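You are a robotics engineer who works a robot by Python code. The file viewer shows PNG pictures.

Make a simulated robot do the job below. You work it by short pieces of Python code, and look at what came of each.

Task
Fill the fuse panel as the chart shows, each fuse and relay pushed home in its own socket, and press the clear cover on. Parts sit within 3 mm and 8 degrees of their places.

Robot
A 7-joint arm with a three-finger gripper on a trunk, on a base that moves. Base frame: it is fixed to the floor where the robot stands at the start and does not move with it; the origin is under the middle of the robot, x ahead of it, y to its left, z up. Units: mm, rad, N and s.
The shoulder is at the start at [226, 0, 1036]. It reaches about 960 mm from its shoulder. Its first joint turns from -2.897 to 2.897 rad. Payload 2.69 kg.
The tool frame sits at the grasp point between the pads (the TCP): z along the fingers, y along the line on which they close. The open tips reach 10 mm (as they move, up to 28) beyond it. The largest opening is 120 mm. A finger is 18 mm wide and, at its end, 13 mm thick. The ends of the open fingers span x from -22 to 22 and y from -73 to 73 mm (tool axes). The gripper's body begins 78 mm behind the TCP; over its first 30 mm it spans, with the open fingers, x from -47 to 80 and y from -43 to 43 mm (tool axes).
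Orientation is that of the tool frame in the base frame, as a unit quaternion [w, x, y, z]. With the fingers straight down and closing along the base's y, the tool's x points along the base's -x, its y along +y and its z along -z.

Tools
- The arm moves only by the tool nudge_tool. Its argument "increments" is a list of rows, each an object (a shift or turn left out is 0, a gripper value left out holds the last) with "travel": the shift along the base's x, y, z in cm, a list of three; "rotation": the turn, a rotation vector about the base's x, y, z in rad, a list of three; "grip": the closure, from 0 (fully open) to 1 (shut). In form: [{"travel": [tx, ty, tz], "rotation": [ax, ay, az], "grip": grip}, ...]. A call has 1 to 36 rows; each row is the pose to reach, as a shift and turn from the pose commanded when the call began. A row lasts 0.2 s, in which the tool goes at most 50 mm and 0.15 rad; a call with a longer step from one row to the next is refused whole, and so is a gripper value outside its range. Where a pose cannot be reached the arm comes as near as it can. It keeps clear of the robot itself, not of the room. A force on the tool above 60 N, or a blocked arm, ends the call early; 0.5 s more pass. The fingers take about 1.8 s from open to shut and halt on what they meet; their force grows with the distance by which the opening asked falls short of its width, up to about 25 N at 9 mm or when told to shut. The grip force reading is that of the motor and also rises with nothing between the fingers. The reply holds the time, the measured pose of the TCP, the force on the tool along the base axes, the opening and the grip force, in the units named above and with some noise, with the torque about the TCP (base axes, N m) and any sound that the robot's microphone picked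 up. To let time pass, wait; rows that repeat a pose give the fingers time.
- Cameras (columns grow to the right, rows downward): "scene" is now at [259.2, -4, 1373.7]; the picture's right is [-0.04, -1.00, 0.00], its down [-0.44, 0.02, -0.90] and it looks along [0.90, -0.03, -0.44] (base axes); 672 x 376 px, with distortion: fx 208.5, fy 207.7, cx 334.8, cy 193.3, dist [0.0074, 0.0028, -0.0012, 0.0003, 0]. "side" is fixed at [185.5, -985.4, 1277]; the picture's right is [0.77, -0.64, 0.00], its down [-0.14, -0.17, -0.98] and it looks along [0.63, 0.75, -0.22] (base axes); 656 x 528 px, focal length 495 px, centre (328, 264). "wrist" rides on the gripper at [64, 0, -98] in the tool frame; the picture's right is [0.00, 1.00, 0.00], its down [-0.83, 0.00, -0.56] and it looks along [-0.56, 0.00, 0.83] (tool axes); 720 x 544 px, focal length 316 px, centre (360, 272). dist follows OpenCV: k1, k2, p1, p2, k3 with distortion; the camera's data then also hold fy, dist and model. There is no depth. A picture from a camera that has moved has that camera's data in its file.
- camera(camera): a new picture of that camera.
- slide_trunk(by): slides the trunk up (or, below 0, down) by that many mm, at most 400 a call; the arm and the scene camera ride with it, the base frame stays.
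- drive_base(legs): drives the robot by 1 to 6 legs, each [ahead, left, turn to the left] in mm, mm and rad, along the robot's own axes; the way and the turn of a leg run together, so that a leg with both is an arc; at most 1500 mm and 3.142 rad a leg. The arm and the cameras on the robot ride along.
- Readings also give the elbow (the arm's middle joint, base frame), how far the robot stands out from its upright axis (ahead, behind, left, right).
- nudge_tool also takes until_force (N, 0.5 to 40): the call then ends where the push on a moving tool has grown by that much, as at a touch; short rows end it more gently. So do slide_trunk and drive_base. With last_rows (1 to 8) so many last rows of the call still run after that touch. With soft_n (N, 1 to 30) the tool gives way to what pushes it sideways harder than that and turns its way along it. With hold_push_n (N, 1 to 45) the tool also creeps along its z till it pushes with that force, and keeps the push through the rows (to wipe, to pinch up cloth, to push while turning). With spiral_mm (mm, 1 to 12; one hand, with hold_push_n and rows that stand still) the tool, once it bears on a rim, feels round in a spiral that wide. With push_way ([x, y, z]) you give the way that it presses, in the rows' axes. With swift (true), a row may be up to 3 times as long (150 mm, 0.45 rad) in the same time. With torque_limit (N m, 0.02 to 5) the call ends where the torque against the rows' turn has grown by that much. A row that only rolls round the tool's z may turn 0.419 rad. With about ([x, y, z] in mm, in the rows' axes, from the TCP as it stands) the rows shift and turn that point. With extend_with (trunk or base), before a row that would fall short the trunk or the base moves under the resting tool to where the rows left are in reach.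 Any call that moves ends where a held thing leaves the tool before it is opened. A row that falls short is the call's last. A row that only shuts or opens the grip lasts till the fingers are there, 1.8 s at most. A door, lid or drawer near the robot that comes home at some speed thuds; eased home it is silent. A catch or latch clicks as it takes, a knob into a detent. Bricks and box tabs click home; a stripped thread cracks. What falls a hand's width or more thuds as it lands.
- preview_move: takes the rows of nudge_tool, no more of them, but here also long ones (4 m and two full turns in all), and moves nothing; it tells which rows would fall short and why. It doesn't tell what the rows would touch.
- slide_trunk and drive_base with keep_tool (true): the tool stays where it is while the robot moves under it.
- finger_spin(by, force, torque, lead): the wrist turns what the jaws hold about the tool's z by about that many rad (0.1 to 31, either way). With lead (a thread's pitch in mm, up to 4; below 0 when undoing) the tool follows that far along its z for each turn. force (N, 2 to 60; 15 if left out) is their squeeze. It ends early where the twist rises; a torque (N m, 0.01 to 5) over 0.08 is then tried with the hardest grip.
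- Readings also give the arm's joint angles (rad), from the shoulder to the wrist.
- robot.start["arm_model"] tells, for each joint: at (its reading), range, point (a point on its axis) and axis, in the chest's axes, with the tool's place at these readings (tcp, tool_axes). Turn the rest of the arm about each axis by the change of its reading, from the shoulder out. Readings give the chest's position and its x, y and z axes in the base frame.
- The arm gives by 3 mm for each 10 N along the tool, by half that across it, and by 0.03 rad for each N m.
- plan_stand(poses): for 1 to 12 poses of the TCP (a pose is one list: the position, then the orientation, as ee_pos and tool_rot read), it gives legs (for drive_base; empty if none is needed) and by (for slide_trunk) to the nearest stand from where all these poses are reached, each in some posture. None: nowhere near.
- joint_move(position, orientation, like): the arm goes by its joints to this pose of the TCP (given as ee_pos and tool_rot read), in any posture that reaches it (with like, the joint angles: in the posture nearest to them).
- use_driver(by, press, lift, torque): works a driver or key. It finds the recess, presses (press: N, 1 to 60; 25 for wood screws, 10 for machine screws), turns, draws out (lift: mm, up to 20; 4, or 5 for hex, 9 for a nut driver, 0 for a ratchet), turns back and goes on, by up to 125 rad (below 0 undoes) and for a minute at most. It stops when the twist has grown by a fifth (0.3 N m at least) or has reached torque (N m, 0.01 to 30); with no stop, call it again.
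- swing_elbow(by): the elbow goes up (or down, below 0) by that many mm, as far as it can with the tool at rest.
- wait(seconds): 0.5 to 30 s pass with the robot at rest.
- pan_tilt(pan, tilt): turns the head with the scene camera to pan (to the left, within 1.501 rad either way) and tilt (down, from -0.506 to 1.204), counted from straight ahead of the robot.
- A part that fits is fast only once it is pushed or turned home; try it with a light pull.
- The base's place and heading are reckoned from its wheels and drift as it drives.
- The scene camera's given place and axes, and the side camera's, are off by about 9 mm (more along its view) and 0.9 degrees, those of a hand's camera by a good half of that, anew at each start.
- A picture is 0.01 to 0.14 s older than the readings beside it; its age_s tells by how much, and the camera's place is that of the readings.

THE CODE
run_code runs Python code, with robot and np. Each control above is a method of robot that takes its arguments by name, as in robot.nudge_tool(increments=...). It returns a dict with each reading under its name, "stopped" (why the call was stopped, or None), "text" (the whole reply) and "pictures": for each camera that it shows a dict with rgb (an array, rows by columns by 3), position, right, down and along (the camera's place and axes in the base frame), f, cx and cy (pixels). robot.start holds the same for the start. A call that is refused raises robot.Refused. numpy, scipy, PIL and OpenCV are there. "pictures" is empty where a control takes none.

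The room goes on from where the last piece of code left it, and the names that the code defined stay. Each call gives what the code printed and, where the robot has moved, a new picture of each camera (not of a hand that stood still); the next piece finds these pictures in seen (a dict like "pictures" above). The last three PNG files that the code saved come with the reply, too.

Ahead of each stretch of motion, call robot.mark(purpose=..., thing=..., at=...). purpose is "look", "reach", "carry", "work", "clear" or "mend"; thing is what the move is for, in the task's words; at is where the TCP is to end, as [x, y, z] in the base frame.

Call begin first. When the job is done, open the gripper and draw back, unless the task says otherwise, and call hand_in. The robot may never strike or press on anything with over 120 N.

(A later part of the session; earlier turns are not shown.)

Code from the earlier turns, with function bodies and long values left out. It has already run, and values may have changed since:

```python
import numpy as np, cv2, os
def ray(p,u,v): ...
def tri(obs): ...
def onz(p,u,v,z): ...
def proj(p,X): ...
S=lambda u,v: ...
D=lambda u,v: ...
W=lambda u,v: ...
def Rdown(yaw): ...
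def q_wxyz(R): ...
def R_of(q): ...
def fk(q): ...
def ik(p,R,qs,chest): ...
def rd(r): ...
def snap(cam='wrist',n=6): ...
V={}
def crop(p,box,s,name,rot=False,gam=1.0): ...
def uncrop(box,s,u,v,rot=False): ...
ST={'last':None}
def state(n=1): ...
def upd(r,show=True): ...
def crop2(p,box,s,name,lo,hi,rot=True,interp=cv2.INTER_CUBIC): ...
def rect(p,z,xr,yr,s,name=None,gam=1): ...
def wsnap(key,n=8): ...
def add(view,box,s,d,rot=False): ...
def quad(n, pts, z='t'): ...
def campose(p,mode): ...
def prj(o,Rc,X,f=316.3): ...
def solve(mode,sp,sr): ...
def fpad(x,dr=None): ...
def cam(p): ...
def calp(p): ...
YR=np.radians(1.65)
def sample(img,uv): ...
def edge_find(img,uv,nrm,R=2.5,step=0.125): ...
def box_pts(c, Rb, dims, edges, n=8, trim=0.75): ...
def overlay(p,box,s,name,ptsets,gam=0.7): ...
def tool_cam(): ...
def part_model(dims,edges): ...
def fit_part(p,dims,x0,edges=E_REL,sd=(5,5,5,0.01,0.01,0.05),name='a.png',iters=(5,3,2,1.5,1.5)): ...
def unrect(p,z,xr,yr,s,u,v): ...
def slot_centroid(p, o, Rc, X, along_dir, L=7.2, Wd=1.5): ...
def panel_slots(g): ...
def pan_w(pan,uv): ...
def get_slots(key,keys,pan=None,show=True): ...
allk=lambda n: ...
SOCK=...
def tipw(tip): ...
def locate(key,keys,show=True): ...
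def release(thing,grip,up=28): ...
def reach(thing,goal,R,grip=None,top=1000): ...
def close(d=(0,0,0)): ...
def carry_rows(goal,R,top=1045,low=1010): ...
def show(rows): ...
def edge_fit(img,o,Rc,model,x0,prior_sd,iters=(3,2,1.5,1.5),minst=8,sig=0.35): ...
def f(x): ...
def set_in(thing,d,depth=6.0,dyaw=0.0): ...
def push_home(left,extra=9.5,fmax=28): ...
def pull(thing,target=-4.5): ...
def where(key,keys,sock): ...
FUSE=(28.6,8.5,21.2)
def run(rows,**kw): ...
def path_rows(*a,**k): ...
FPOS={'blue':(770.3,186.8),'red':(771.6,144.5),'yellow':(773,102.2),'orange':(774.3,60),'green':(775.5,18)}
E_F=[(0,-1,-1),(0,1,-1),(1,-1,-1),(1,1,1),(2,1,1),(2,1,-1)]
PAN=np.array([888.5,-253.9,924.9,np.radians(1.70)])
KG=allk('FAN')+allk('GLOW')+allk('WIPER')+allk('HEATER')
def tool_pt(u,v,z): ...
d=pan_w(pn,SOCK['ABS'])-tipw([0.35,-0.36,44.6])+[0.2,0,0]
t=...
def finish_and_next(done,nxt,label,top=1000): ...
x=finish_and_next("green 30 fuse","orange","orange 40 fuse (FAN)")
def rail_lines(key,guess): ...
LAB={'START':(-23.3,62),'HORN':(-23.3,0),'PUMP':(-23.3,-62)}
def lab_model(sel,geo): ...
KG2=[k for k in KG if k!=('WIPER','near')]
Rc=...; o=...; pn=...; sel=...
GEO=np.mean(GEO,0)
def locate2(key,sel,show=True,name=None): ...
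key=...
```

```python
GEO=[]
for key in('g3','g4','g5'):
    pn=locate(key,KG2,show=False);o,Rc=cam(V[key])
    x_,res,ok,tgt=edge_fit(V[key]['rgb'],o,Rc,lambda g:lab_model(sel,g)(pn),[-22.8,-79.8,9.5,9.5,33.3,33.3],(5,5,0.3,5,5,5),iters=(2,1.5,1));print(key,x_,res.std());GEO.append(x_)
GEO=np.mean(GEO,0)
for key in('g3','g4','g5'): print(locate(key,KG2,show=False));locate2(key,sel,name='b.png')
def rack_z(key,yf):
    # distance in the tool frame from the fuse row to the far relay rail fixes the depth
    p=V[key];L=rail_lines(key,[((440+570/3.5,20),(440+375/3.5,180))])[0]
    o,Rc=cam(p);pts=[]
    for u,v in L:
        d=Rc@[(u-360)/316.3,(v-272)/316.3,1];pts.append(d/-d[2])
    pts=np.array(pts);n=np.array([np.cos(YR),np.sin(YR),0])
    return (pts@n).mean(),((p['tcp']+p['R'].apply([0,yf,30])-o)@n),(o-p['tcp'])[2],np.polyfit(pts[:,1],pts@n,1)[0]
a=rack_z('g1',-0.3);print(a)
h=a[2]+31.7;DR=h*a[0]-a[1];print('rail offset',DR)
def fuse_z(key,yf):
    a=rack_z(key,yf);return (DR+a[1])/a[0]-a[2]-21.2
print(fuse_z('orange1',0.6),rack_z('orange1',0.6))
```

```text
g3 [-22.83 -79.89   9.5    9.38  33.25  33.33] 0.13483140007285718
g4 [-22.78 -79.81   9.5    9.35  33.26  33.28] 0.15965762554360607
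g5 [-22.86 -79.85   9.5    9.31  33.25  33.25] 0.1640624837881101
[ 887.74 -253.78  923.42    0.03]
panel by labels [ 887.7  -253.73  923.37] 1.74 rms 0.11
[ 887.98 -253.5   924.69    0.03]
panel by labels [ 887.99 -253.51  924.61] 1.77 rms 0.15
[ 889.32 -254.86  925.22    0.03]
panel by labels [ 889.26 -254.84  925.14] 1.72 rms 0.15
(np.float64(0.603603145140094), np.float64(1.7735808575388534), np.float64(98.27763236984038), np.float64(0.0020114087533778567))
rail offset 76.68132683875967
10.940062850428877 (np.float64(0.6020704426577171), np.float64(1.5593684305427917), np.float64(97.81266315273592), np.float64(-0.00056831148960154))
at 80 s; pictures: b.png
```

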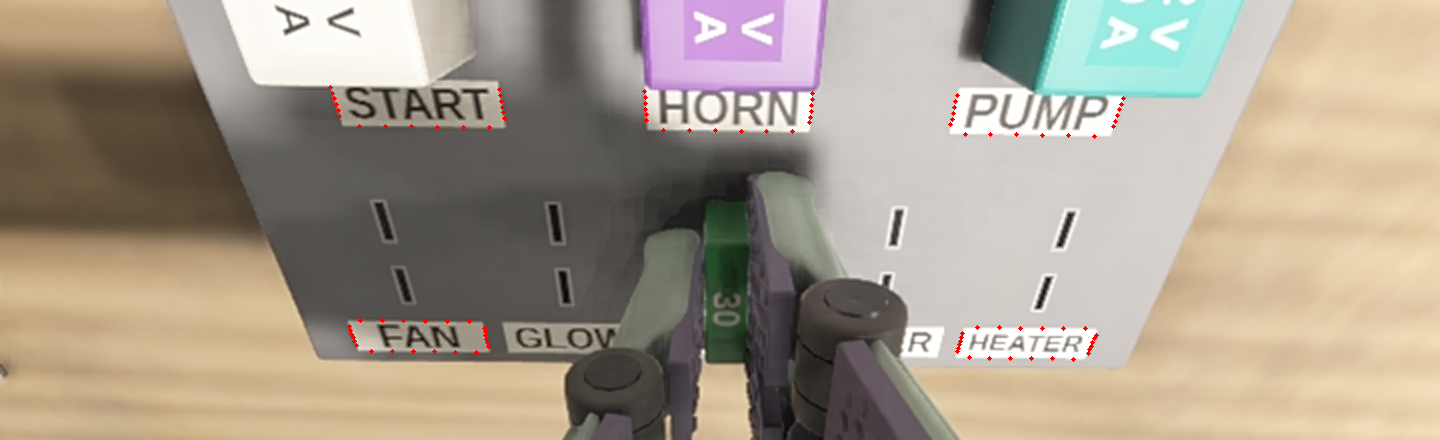

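```python
def grip_and_carry(col,label,sock,x,top=1015):
    zf=float(np.clip(fuse_z(col+'1',x[1]),9,12.5));print('fuse top at tool z',zf)
    dx=x[1]+0.35
    r=close((dx if abs(dx)>0.5 else 0,0,0))
    assert 6<r['grip_width']<11
    p=wsnap(col+'2');x=fit_part(p,FUSE,[x[0],-0.3,zf,0,0,0],edges=E_F,sd=(5,0.3,0.05,0.005,0.002,0.01),name=None,iters=(3,2,1.5,1.5))
    tip=np.array([x[0],-0.36,zf+34.0]);Rt=Rdown(-np.pi+PAN[3]-0.002)
    goal=pan_w(PAN,SOCK[sock])+[0,0,4.0]-Rt.apply(tip);print(goal)
    robot.mark(purpose="carry",thing=label+" to the "+sock+" socket",at=goal.round(1).tolist())
    rows=carry_rows(goal,Rt,top=top,low=1003);show(rows)
    r=run(rows)
    p=wsnap(col+'3');x=fit_part(p,FUSE,[x[0],-0.3,zf,0,0,0],edges=E_F,sd=(5,0.3,0.05,0.005,0.002,0.01),name=None,iters=(3,2,1.5,1.5))
    crop(p,(340,190,385,235),14,'a.png',gam=0.6)
    return np.array([x[0],-0.36,zf+34.0])
def where2(key,sel,sock,name=None,new=True):
    if new: wsnap(key)
    pn=locate2(key,sel,name=name);t=ST['R'].inv().apply(pan_w(pn,SOCK[sock])-ST['pos']);print('socket in tool',t);return pn,t
tip=grip_and_carry('orange','orange 40 fuse','FAN',x)
sel={'START':'blr','HORN':'blr','PUMP':'blr','WIPER':'tbr','HEATER':'tblr'}
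pn,t=where2('orange3',sel,'FAN',name='b.png',new=False);print('offset',pan_w(pn,SOCK['FAN'])-tipw(tip))
```

```text
fuse top at tool z 10.915346312964562
t 81.2 stop None pos [774.4, 61.1, 930.4] yaw/tilt deg [-88.38   0.24  -0.25] F [-0.5, -0.1, 0.0] T [0.01, 0.03, 0.03] w 9.2 gf 24.7 {'mean force': [0.12, 0.53, 0.01]}
top centre in tool [ 1.2  -0.22 10.92] rot deg [-0.19 -0.02 -0.67] edge res [ 0.33 -0.41  0.13 -0.23 -0.   -0.43] rms 0.65
[ 828.13 -180.02  973.82]
[[ 774.  774.  774.  775.  778.  781.  786.  790.  794.  799.  804.  808.  813.  817.  822.  826.  827.  828.  828.  828.]
 [  61.   61.   61.   57.   46.   28.    9.  -10.  -31.  -51.  -71.  -92. -112. -133. -153. -171. -178. -179. -179. -179.]
 [ 933.  939.  949.  963.  978.  989.  997. 1002. 1006. 1009. 1012. 1013. 1014. 1013. 1011. 1005.  993.  983.  976.  974.]]
t 85.5 stop None pos [828.6, -180.9, 972.7] yaw/tilt deg [-178.74   -0.23    0.  ] F [-0.2, 0.4, 0.0] T [0.01, 0.01, -0.03] w 9.2 gf 25.2 {}
top centre in tool [ 1.3  -0.34 10.91] rot deg [-0.01 -0.01 -0.32] edge res [ 0.3  -0.49  0.08 -0.19 -0.45  0.49] rms 0.49
panel by labels [ 888.67 -254.15  924.08] 1.64 rms 0.18
socket in tool [ 0.79 -1.07 48.62]
offset [-0.5   0.7  -3.71]
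at 86 s; pictures: scene, wrist, side, a.png, b.png
```

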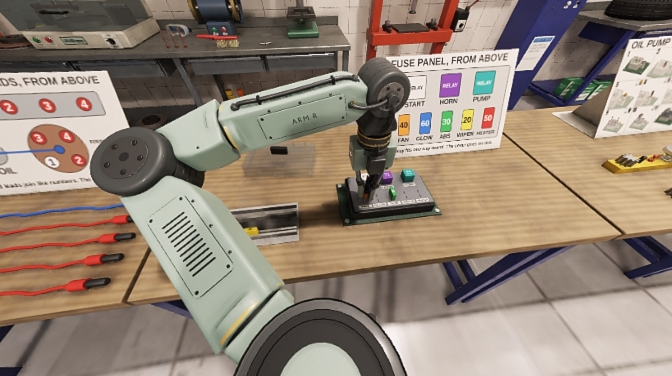

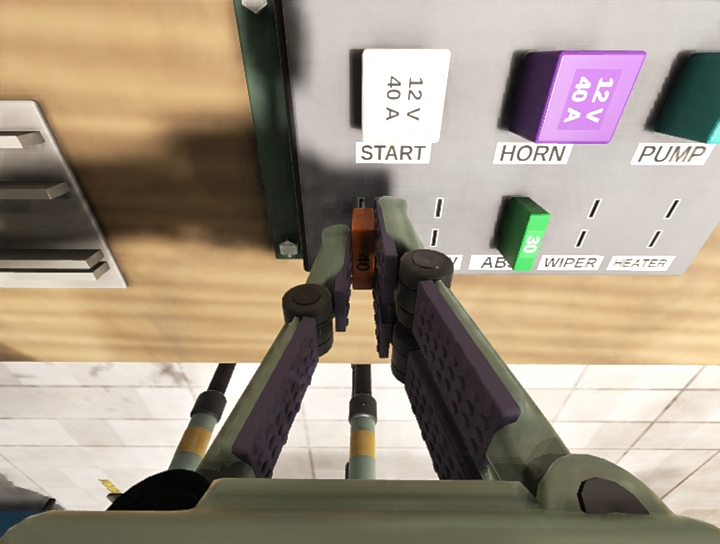

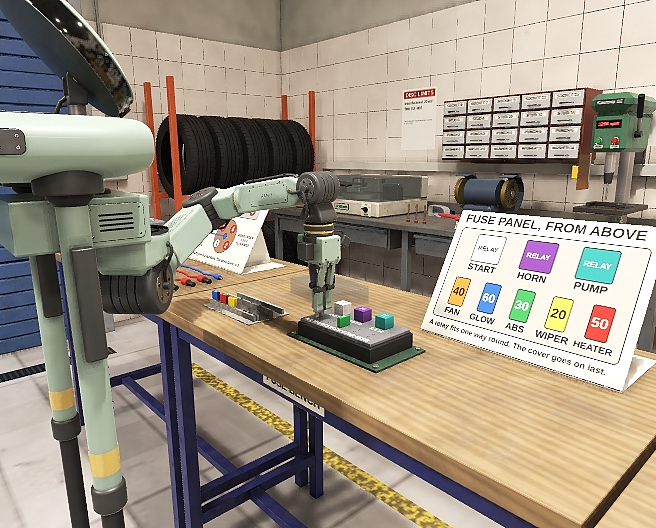

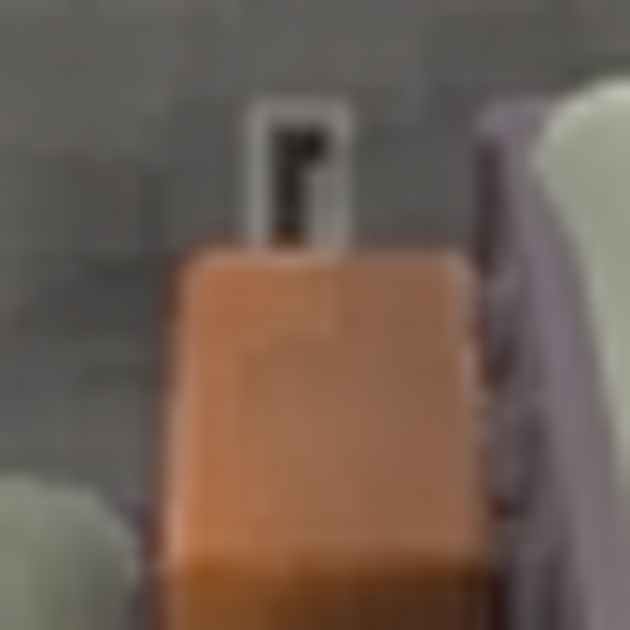

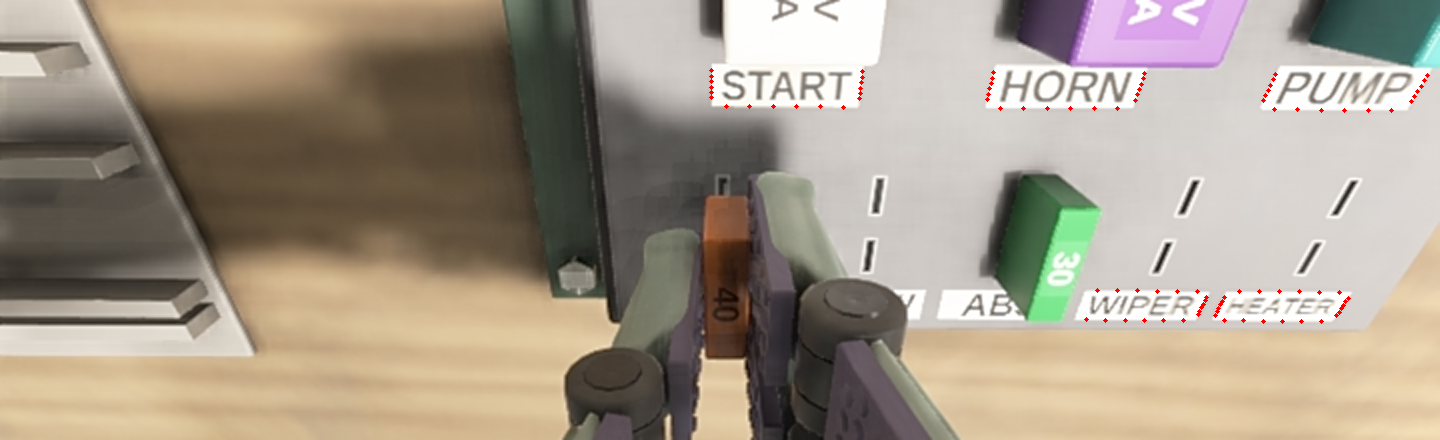

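```python
def seat(col,label,sock,sel,pn,tip,bias=(0.1,0,0)):
    d=pan_w(pn,SOCK[sock])-tipw(tip)+np.array(bias)
    set_in(label+" in the "+sock+" socket",d,depth=5.5)
    pn,t=where2(col+'4',sel,sock)
    if t[2]<tip[2]-2.5:
        r=push_home(t[2]-(tip[2]-12.8),extra=8.5)
        pn,t=where2(col+'5',sel,sock,name='b.png');print('expected when seated',tip[2]-12.8)
    else: print('not entered; offset',pan_w(pn,SOCK[sock])-tipw(tip))
    return pn,t
pn,t=seat('orange','orange 40 fuse','FAN',sel,pn,tip)
```

```text
t 87.1 stop None pos [827.7, -180.3, 966.9] yaw/tilt deg [-178.63   -0.35   -0.11] F [0.1, 0.0, 3.7] T [-0.03, -0.01, 0.02] w 9.2 gf 24.9 {}
below the surface by 2.1
panel by labels [ 888.4  -254.43  925.47] 1.71 rms 0.23
socket in tool [ 1.27 -0.19 41.43]
t 89.0 stop None pos [827.0, -179.5, 956.4] yaw/tilt deg [-178.63   -0.46   -0.22] F [0.7, 0.7, 25.3] T [0.05, 0.08, 0.05] w 9.2 gf 25.4 {'heard': 'snap'}
panel by labels [ 887.43 -253.73  924.39] 1.59 rms 0.26
socket in tool [ 1.14 -0.26 32.02]
expected when seated 32.11534631296456
at 89 s; pictures: scene, wrist, side, b.png
```

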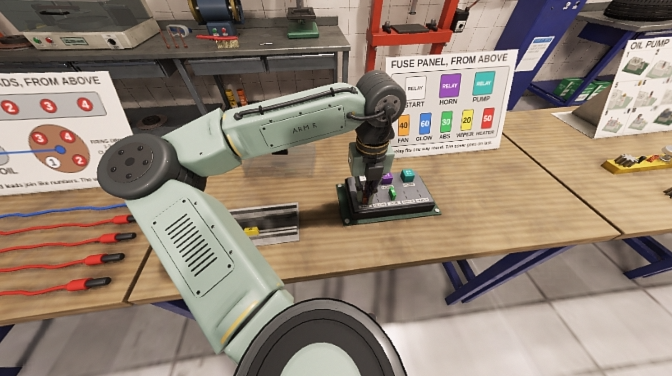

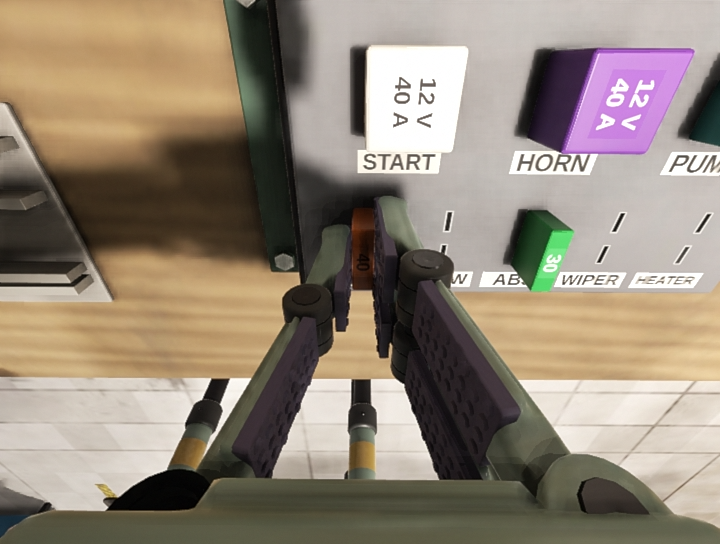

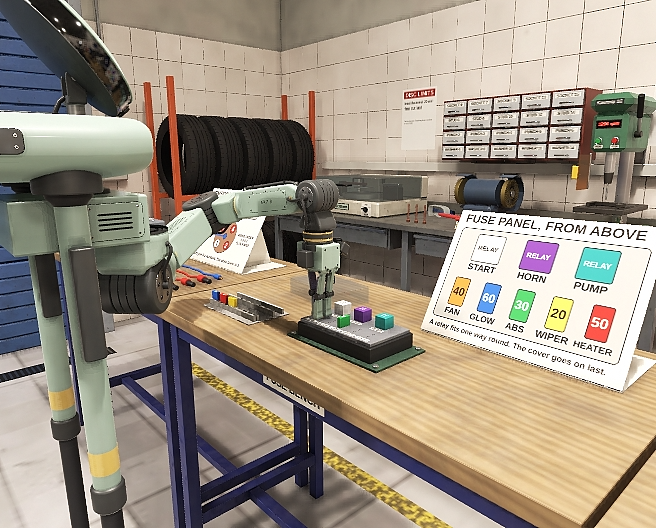

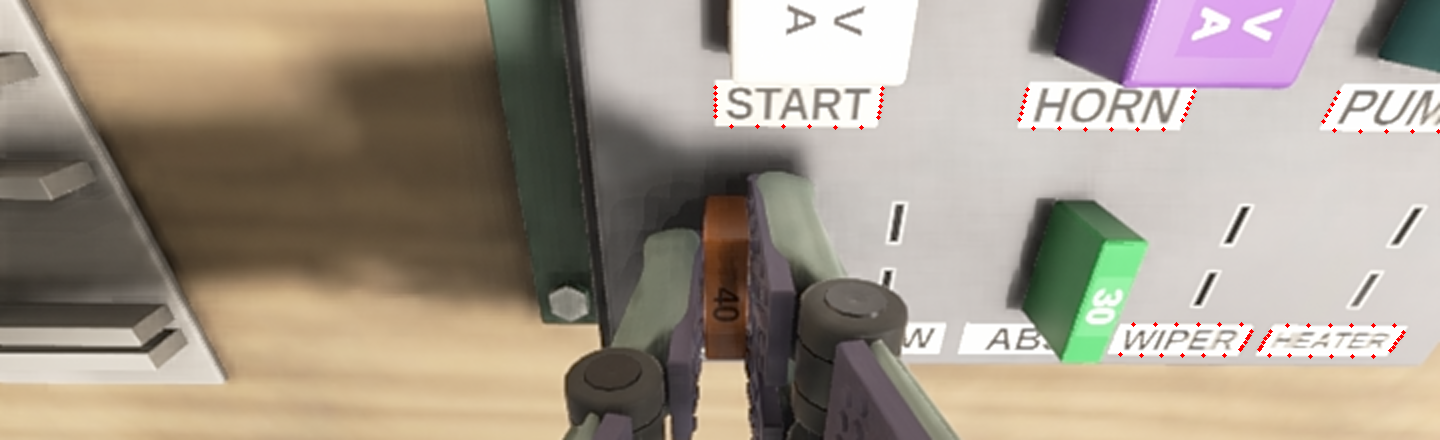

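```python
FPOS['yellow']=(773.1,102.8)
x=finish_and_next("orange 40 fuse","yellow","yellow 20 fuse (WIPER)",top=990)
```

```text
t 89.8 stop None pos [827.2, -179.6, 956.5] yaw/tilt deg [-178.51   -0.11    0.  ] F [-0.2, -0.7, -7.5] T [-0.03, 0.06, 0.06] w 9.2 gf 25.1 {}
rose by 0.1
t 91.7 stop None pos [827.9, -178.8, 986.3] yaw/tilt deg [-178.51   -0.23   -0.11] F [0.1, 0.2, -0.5] T [0.0, 0.02, -0.02] w 19.8 gf 0.0 {}
t 96.0 stop None pos [773.2, 101.7, 929.8] yaw/tilt deg [-88.54   0.08  -0.08] F [0.5, -0.9, -0.6] T [0.01, 0.01, 0.0] w 23.5 gf 0.0 {}
[-1.698, 1.758, 1.255, 2.307, -1.925, -1.672, 0.888] [468.8, 295.3, 1116.0]
top centre in tool [ 0.45 -0.04 10.5 ] rot deg [-1.42 -0.03 -0.36] edge res [ 0.52 -0.3   0.07 -0.23 -0.14  0.46] rms 0.56
[773.14 102.13 919.3 ]
at 96 s; pictures: scene, wrist, side, a.png
```

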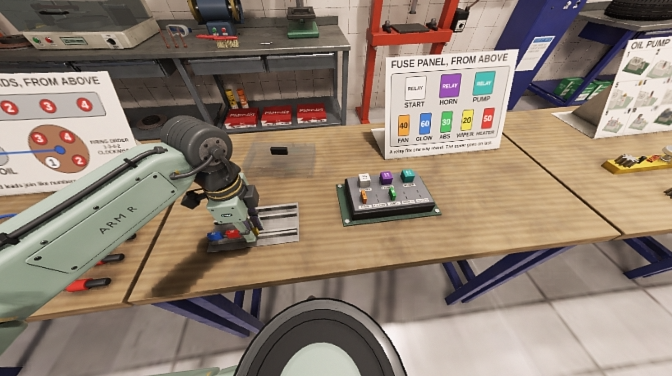

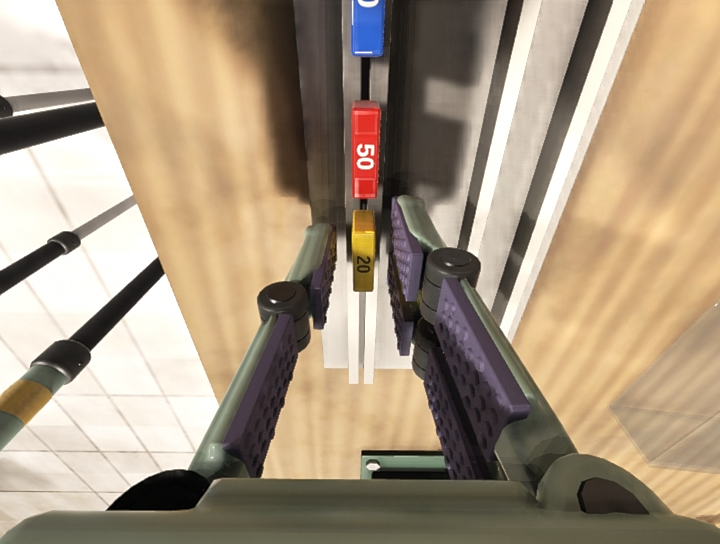

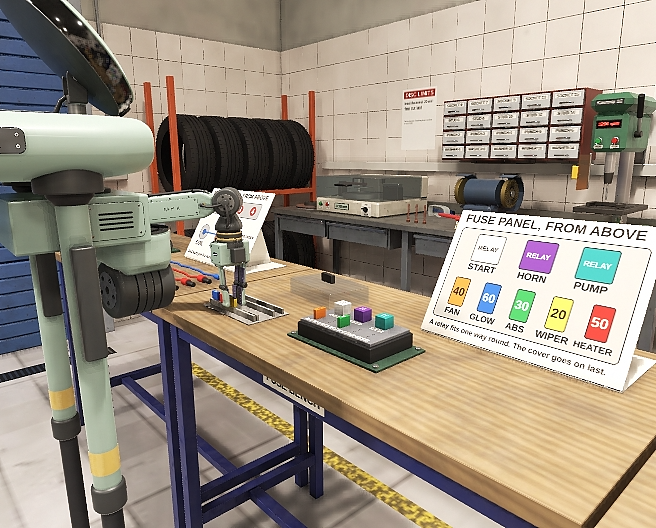

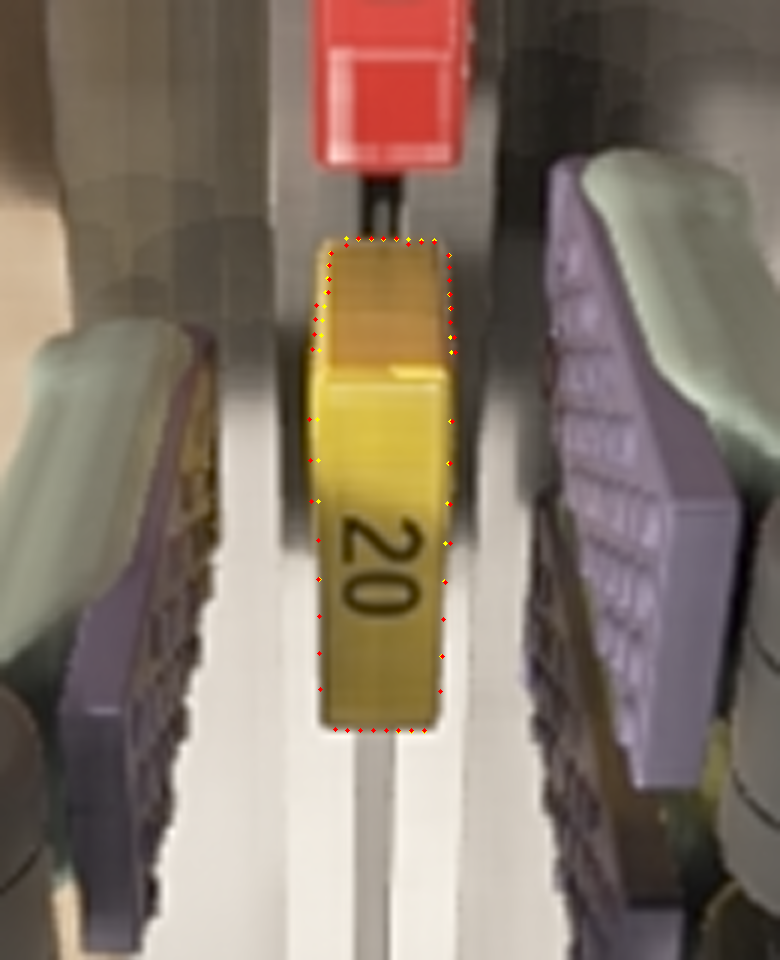

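```python
tip=grip_and_carry('yellow','yellow 20 fuse','WIPER',x,top=1022)
sel={'START':'blr','HORN':'blr','PUMP':'blr','GLOW':'tb'}
pn,t=where2('yellow3',sel,'WIPER',name='b.png',new=False);print('offset',pan_w(pn,SOCK['WIPER'])-tipw(tip))
```

```text
fuse top at tool z 10.471419329083933
t 96.7 stop None pos [773.3, 102.1, 929.0] yaw/tilt deg [-88.54  -0.    -0.16] F [0.3, -0.7, 0.2] T [0.02, 0.0, 0.0] w 8.8 gf 24.5 {'mean force': [-0.28, -0.08, -0.21]}
top centre in tool [ 0.59 -0.34 10.47] rot deg [ 0.15 -0.02 -0.91] edge res [ 0.49 -0.89  0.12 -0.26 -0.36  0.27] rms 0.64
[ 832.12 -293.95  973.37]
[[ 773.  773.  774.  776.  780.  784.  788.  793.  797.  802.  807.  811.  816.  820.  825.  829.  832.  832.  832.  832.]
 [ 102.  102.   98.   84.   60.   31.    1.  -29.  -60.  -90. -121. -152. -183. -213. -244. -271. -290. -294. -294. -294.]
 [ 932.  941.  956.  973.  986.  996. 1002. 1007. 1011. 1014. 1016. 1017. 1018. 1017. 1015. 1010. 1000.  985.  976.  973.]]
t 101.2 stop None pos [832.3, -293.5, 973.5] yaw/tilt deg [-178.62    0.      0.11] F [0.5, -0.3, 0.8] T [0.02, 0.0, 0.02] w 8.8 gf 25.3 {}
top centre in tool [ 0.6  -0.09 10.46] rot deg [ 0.11 -0.   -1.02] edge res [ 0.09 -0.12 -0.03 -0.03 -0.26  0.62] rms 0.4
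panel by labels [ 888.18 -253.35  924.54] 1.7 rms 0.11
socket in tool [ 0.09 -0.38 48.96]
offset [-0.51  0.01 -4.49]
at 101 s; pictures: scene, wrist, side, a.png, b.png
```

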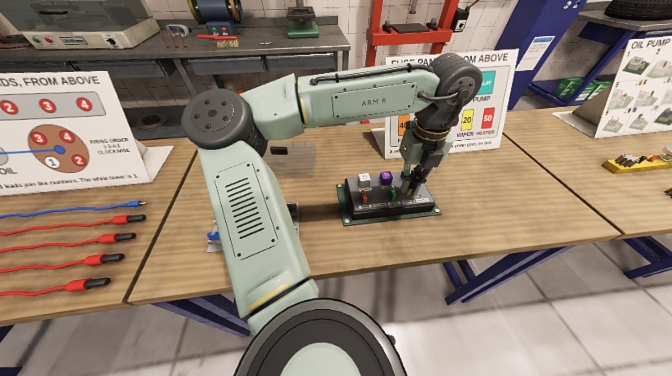

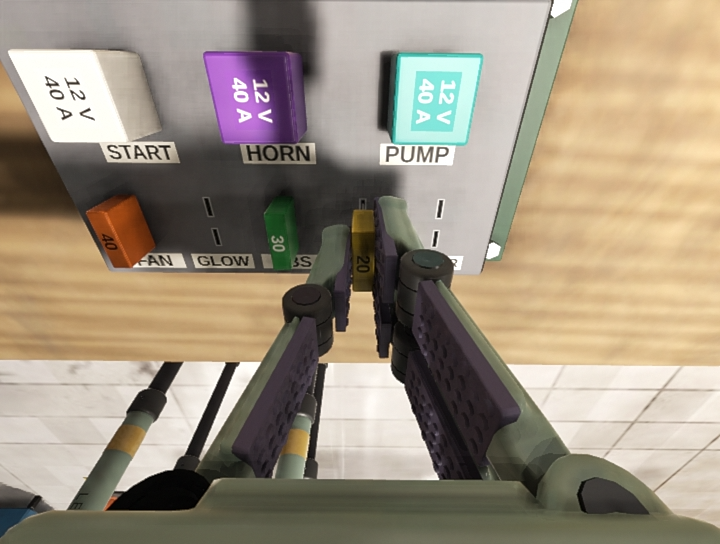

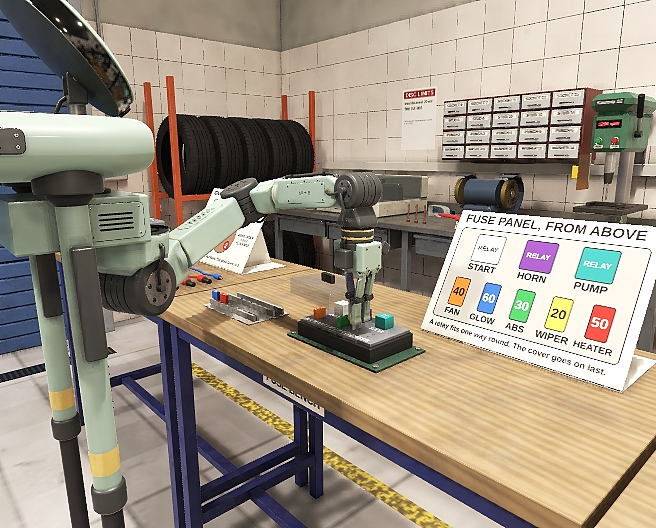

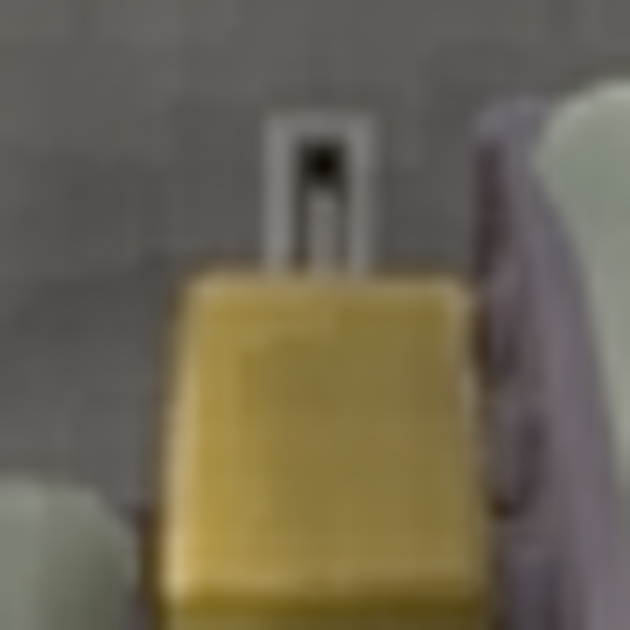

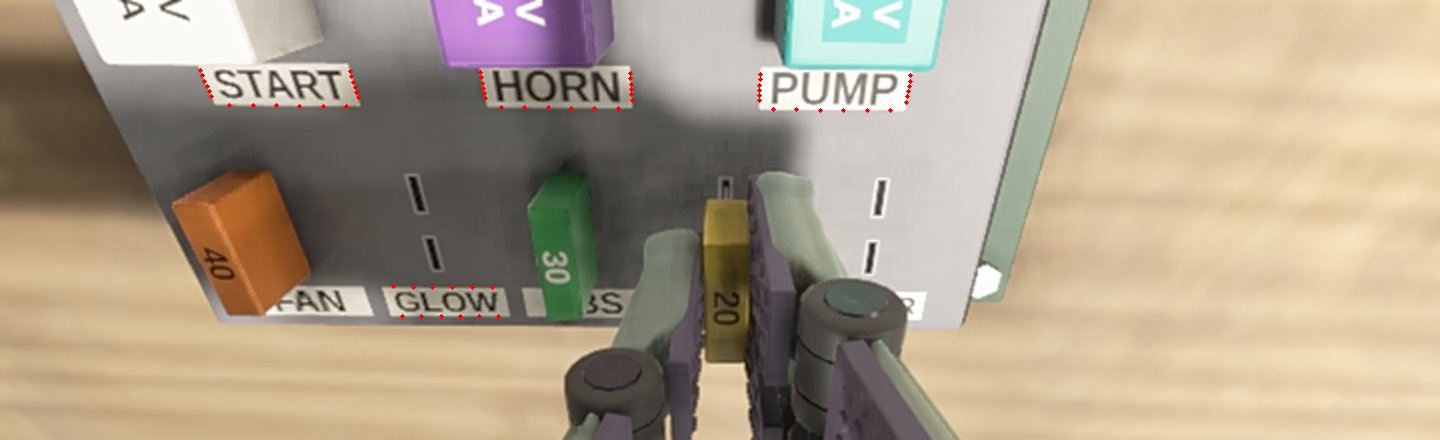

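```python
pn,t=seat('yellow','yellow 20 fuse','WIPER',sel,pn,tip,bias=(0.2,0,0))
```

```text
t 102.8 stop None pos [832.9, -293.2, 965.9] yaw/tilt deg [-178.62   -0.11    0.12] F [-0.5, 0.7, 4.8] T [-0.04, -0.01, 0.04] w 8.8 gf 25.1 {}
below the surface by 3.1
panel by labels [ 889.27 -253.16  925.49] 1.61 rms 0.11
socket in tool [ 0.44 -0.36 40.41]
t 104.5 stop None pos [830.7, -293.9, 956.2] yaw/tilt deg [-178.51   -0.23    0.  ] F [-0.5, 1.7, 24.2] T [0.08, 0.1, -0.02] w 8.8 gf 25.2 {'heard': 'snap'}
panel by labels [ 887.32 -253.84  924.81] 1.72 rms 0.12
socket in tool [ 0.72 -0.35 31.39]
expected when seated 31.67141932908393
at 105 s; pictures: scene, wrist, side, b.png
```

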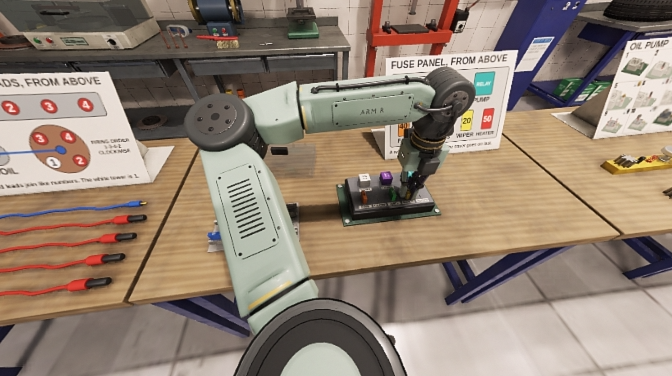

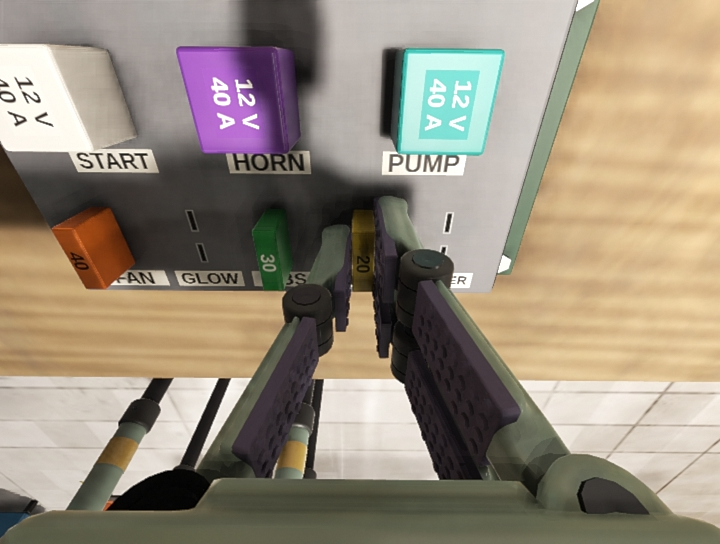

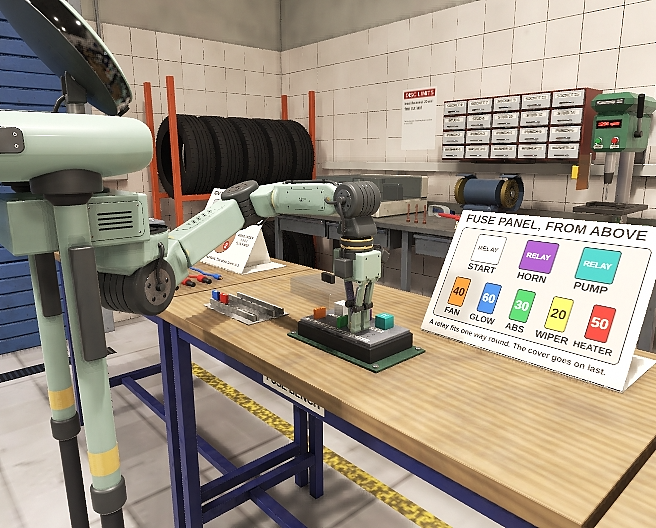

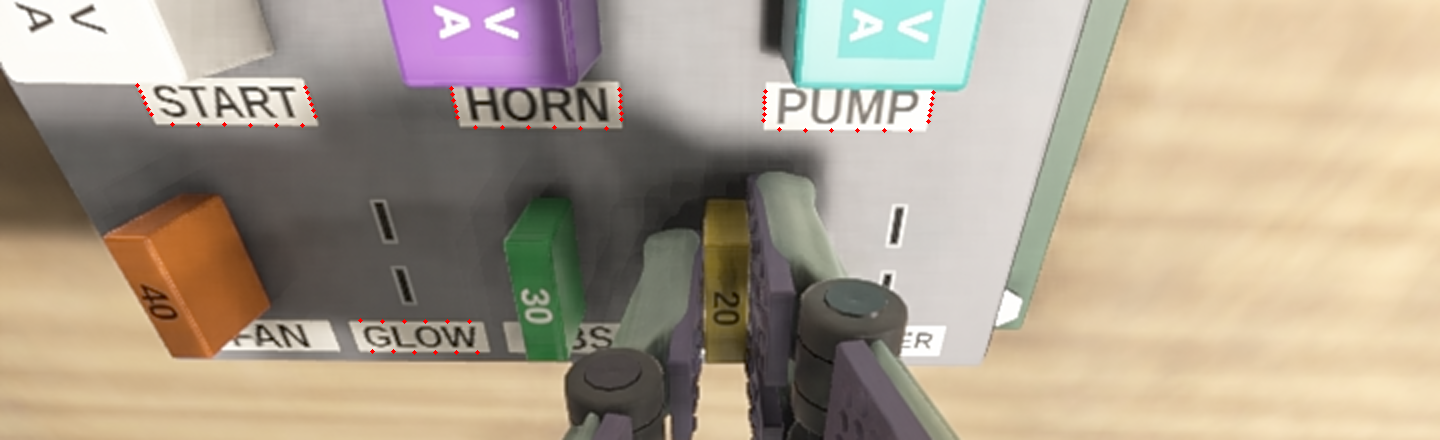

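```python
FPOS['red']=(771.9,144.8)
x=finish_and_next("yellow 20 fuse","red","red 50 fuse (HEATER)",top=1002)
```

```text
t 105.4 stop None pos [830.9, -294.0, 956.3] yaw/tilt deg [-178.51    0.      0.23] F [0.4, -1.6, -9.0] T [-0.07, 0.05, -0.01] w 8.8 gf 24.7 {}
rose by 0.1
t 107.3 stop None pos [832.1, -294.3, 986.7] yaw/tilt deg [-178.51    0.      0.23] F [0.2, -1.0, 0.2] T [0.03, -0.03, 0.02] w 19.9 gf 0.0 {}
t 111.5 stop None pos [772.8, 144.3, 929.8] yaw/tilt deg [-88.38  -0.24   0.25] F [-0.7, 0.4, 0.1] T [-0.01, 0.02, -0.02] w 23.7 gf 0.1 {}
[-1.775, 1.777, 1.285, 2.244, -1.904, -1.656, 1.028] [445.4, 292.3, 1120.9]
top centre in tool [-0.66 -1.13 11.99] rot deg [-1.71 -0.03 -0.45] edge res [ 0.23 -0.05  0.11 -0.2  -0.32  0.34] rms 0.55
[771.74 143.66 917.8 ]
at 112 s; pictures: scene, wrist, side, a.png
```

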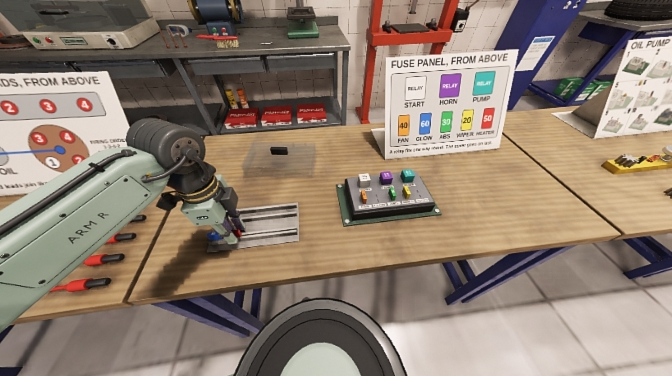

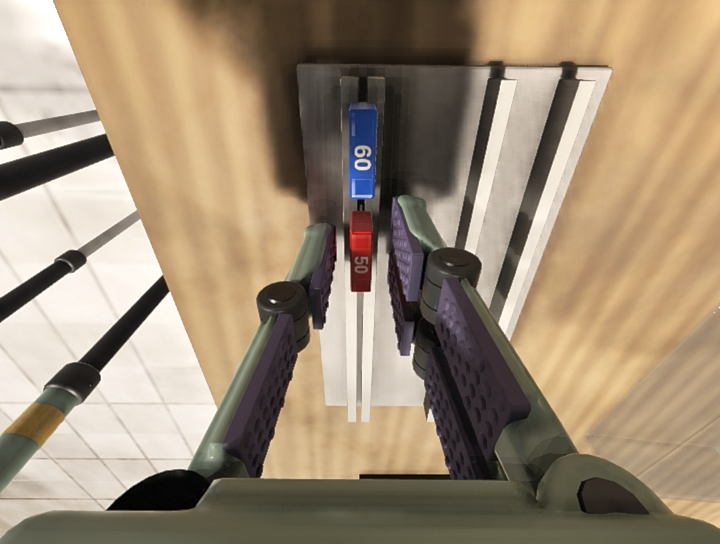

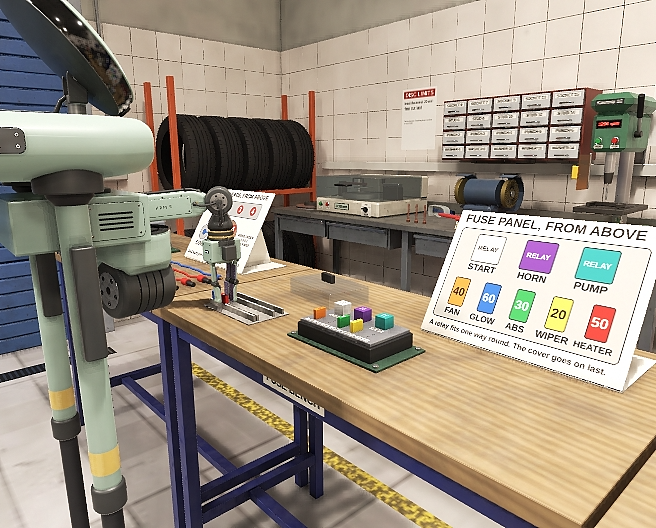

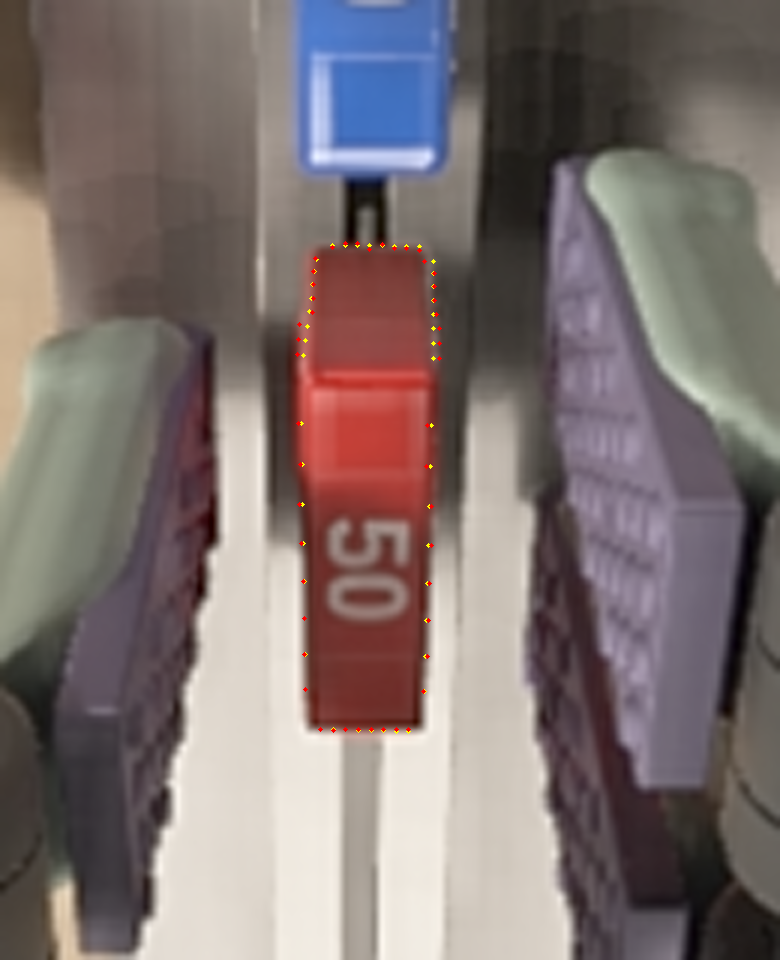

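```python
SPAN=[95,240]
def rack_z(key,yf):
    p=V[key];uu=lambda v:602.9-0.348*(v-20)
    L=rail_lines(key,[((uu(SPAN[0]),SPAN[0]),(uu(SPAN[1]),SPAN[1]))])[0]
    o,Rc=cam(p);pts=[]
    for u,v in L:
        d=Rc@[(u-360)/316.3,(v-272)/316.3,1];pts.append(d/-d[2])
    pts=np.array(pts);n=np.array([np.cos(YR),np.sin(YR),0])
    return (pts@n).mean(),((p['tcp']+p['R'].apply([0,yf,30])-o)@n),(o-p['tcp'])[2],np.polyfit(pts[:,1],pts@n,1)[0]
print(fuse_z('g1',-0.3),fuse_z('orange1',0.6),fuse_z('yellow1',-0.04),fuse_z('red1',x[1]))
assert 9.5<fuse_z('red1',x[1])<12.5
tip=grip_and_carry('red','red 50 fuse','HEATER',x,top=1024)
sel={'START':'br','HORN':'blr','PUMP':'blr','GLOW':'tb'}
pn,t=where2('red3',sel,'HEATER',name='b.png',new=False);print('offset',pan_w(pn,SOCK['HEATER'])-tipw(tip))
```

```text
10.56877859877294 10.89611216911364 10.589280535245923 11.13470667851907
fuse top at tool z 11.13470667851907
t 112.9 stop None pos [772.5, 145.9, 930.7] yaw/tilt deg [-88.38  -0.24   0.25] F [-0.6, -0.3, -0.3] T [0.02, 0.01, -0.01] w 9.3 gf 24.8 {'mean force': [-0.07, -0.1, 0.18]}
top centre in tool [-0.6   0.1  11.16] rot deg [ 0.08 -0.03 -1.48] edge res [ 0.25 -0.54  0.25 -0.33  0.33 -0.12] rms 0.73
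[ 834.44 -331.9   974.03]
[[ 773.  773.  774.  776.  780.  785.  790.  794.  799.  804.  808.  813.  818.  822.  827.  831.  834.  835.  835.  835.]
 [ 146.  145.  139.  120.   91.   56.   20.  -15.  -51.  -87. -123. -159. -195. -231. -267. -299. -322. -331. -331. -331.]
 [ 934.  945.  962.  978.  991. 1000. 1006. 1011. 1014. 1017. 1019. 1020. 1021. 1020. 1018. 1014. 1005.  989.  978.  975.]]
t 117.4 stop None pos [834.9, -332.2, 973.5] yaw/tilt deg [-178.51    0.12    0.23] F [-0.2, 0.7, 0.6] T [-0.03, -0.02, -0.01] w 9.3 gf 25.1 {}
top centre in tool [-0.52 -0.35 11.12] rot deg [ 0.05 -0.   -0.27] edge res [ 0.25 -0.5  -0.02 -0.13 -0.36  0.68] rms 0.58
panel by labels [ 888.93 -253.51  924.84] 1.72 rms 0.1
socket in tool [-0.5  -0.84 48.66]
offset [ 0.    0.5  -3.52]
at 117 s; pictures: scene, wrist, side, a.png, b.png
```

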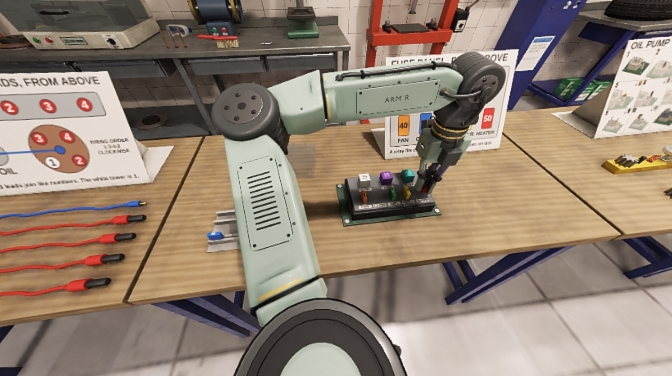

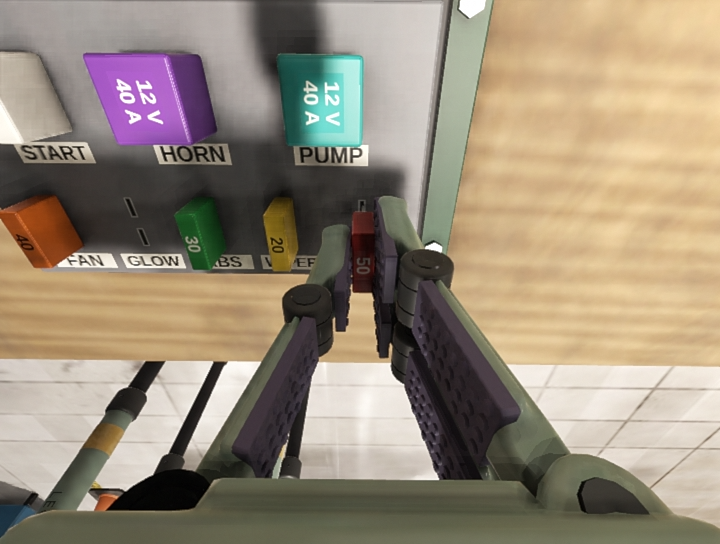

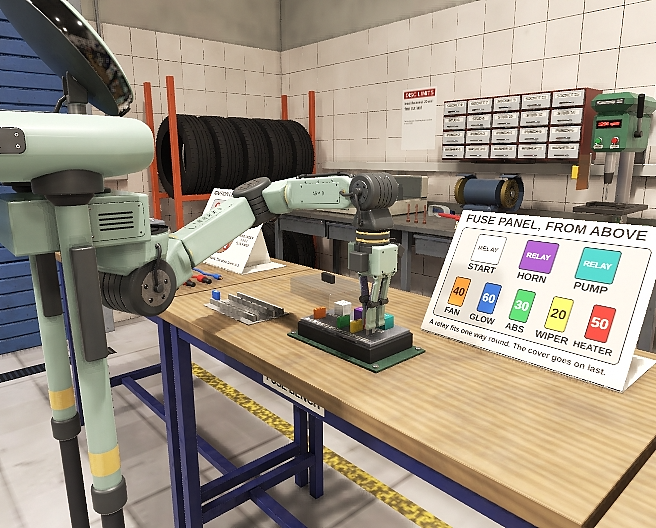

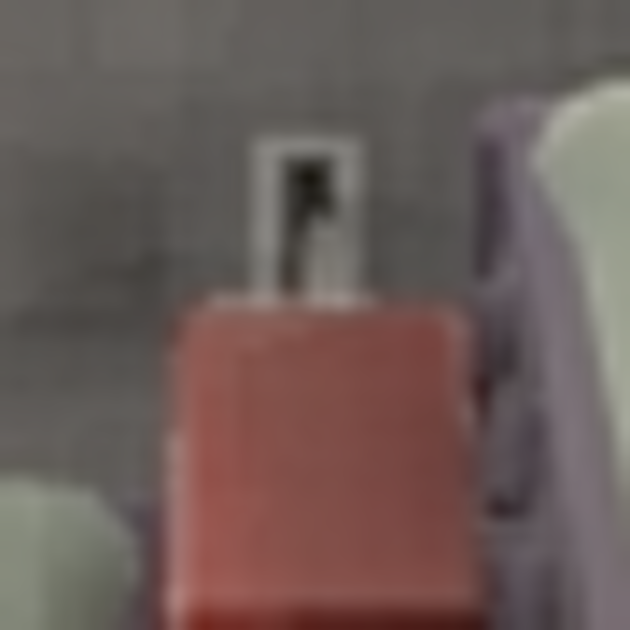

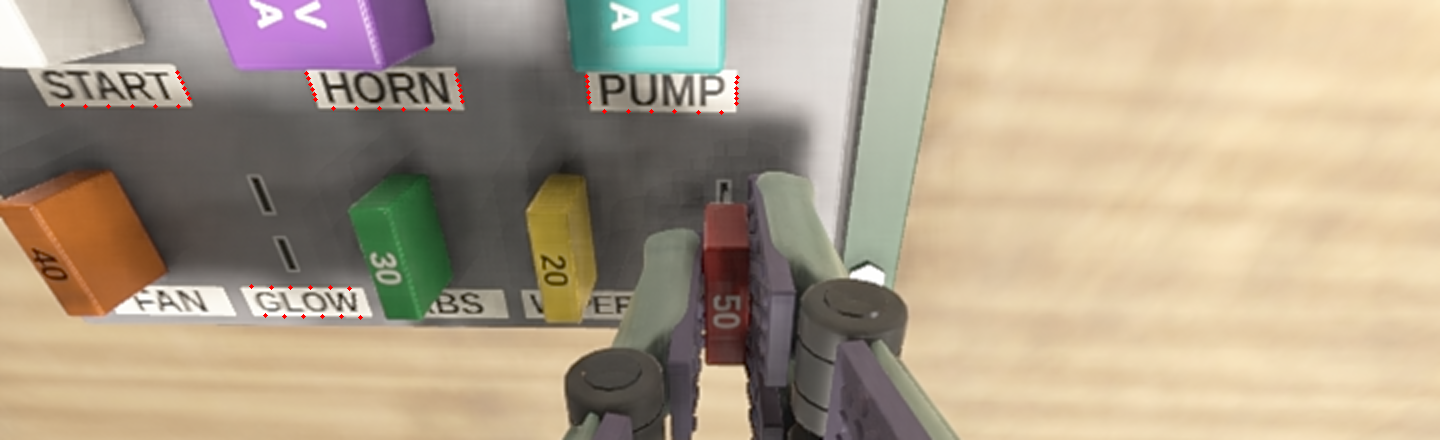

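```python
sel={'HORN':'blr','PUMP':'blr','GLOW':'tb'}
pn,t=seat('red','red 50 fuse','HEATER',sel,pn,tip,bias=(0.1,0,0))
```

```text
t 118.9 stop None pos [834.4, -331.5, 966.0] yaw/tilt deg [-178.51    0.12    0.11] F [0.2, 0.2, 3.8] T [-0.03, 0.0, -0.01] w 9.3 gf 24.6 {}
below the surface by 4.0
panel by labels [ 888.36 -253.41  924.94] 1.67 rms 0.1
socket in tool [-0.65 -0.4  41.06]
t 120.7 stop None pos [833.9, -332.3, 956.5] yaw/tilt deg [-178.51   -0.     -0.11] F [0.0, 0.7, 20.7] T [0.0, -0.09, 0.01] w 9.3 gf 25.2 {'heard': 'snap'}
panel by labels [ 888.21 -254.36  924.64] 1.72 rms 0.13
socket in tool [-0.32 -0.33 31.86]
expected when seated 32.33470667851907
at 121 s; pictures: scene, wrist, side, b.png
```

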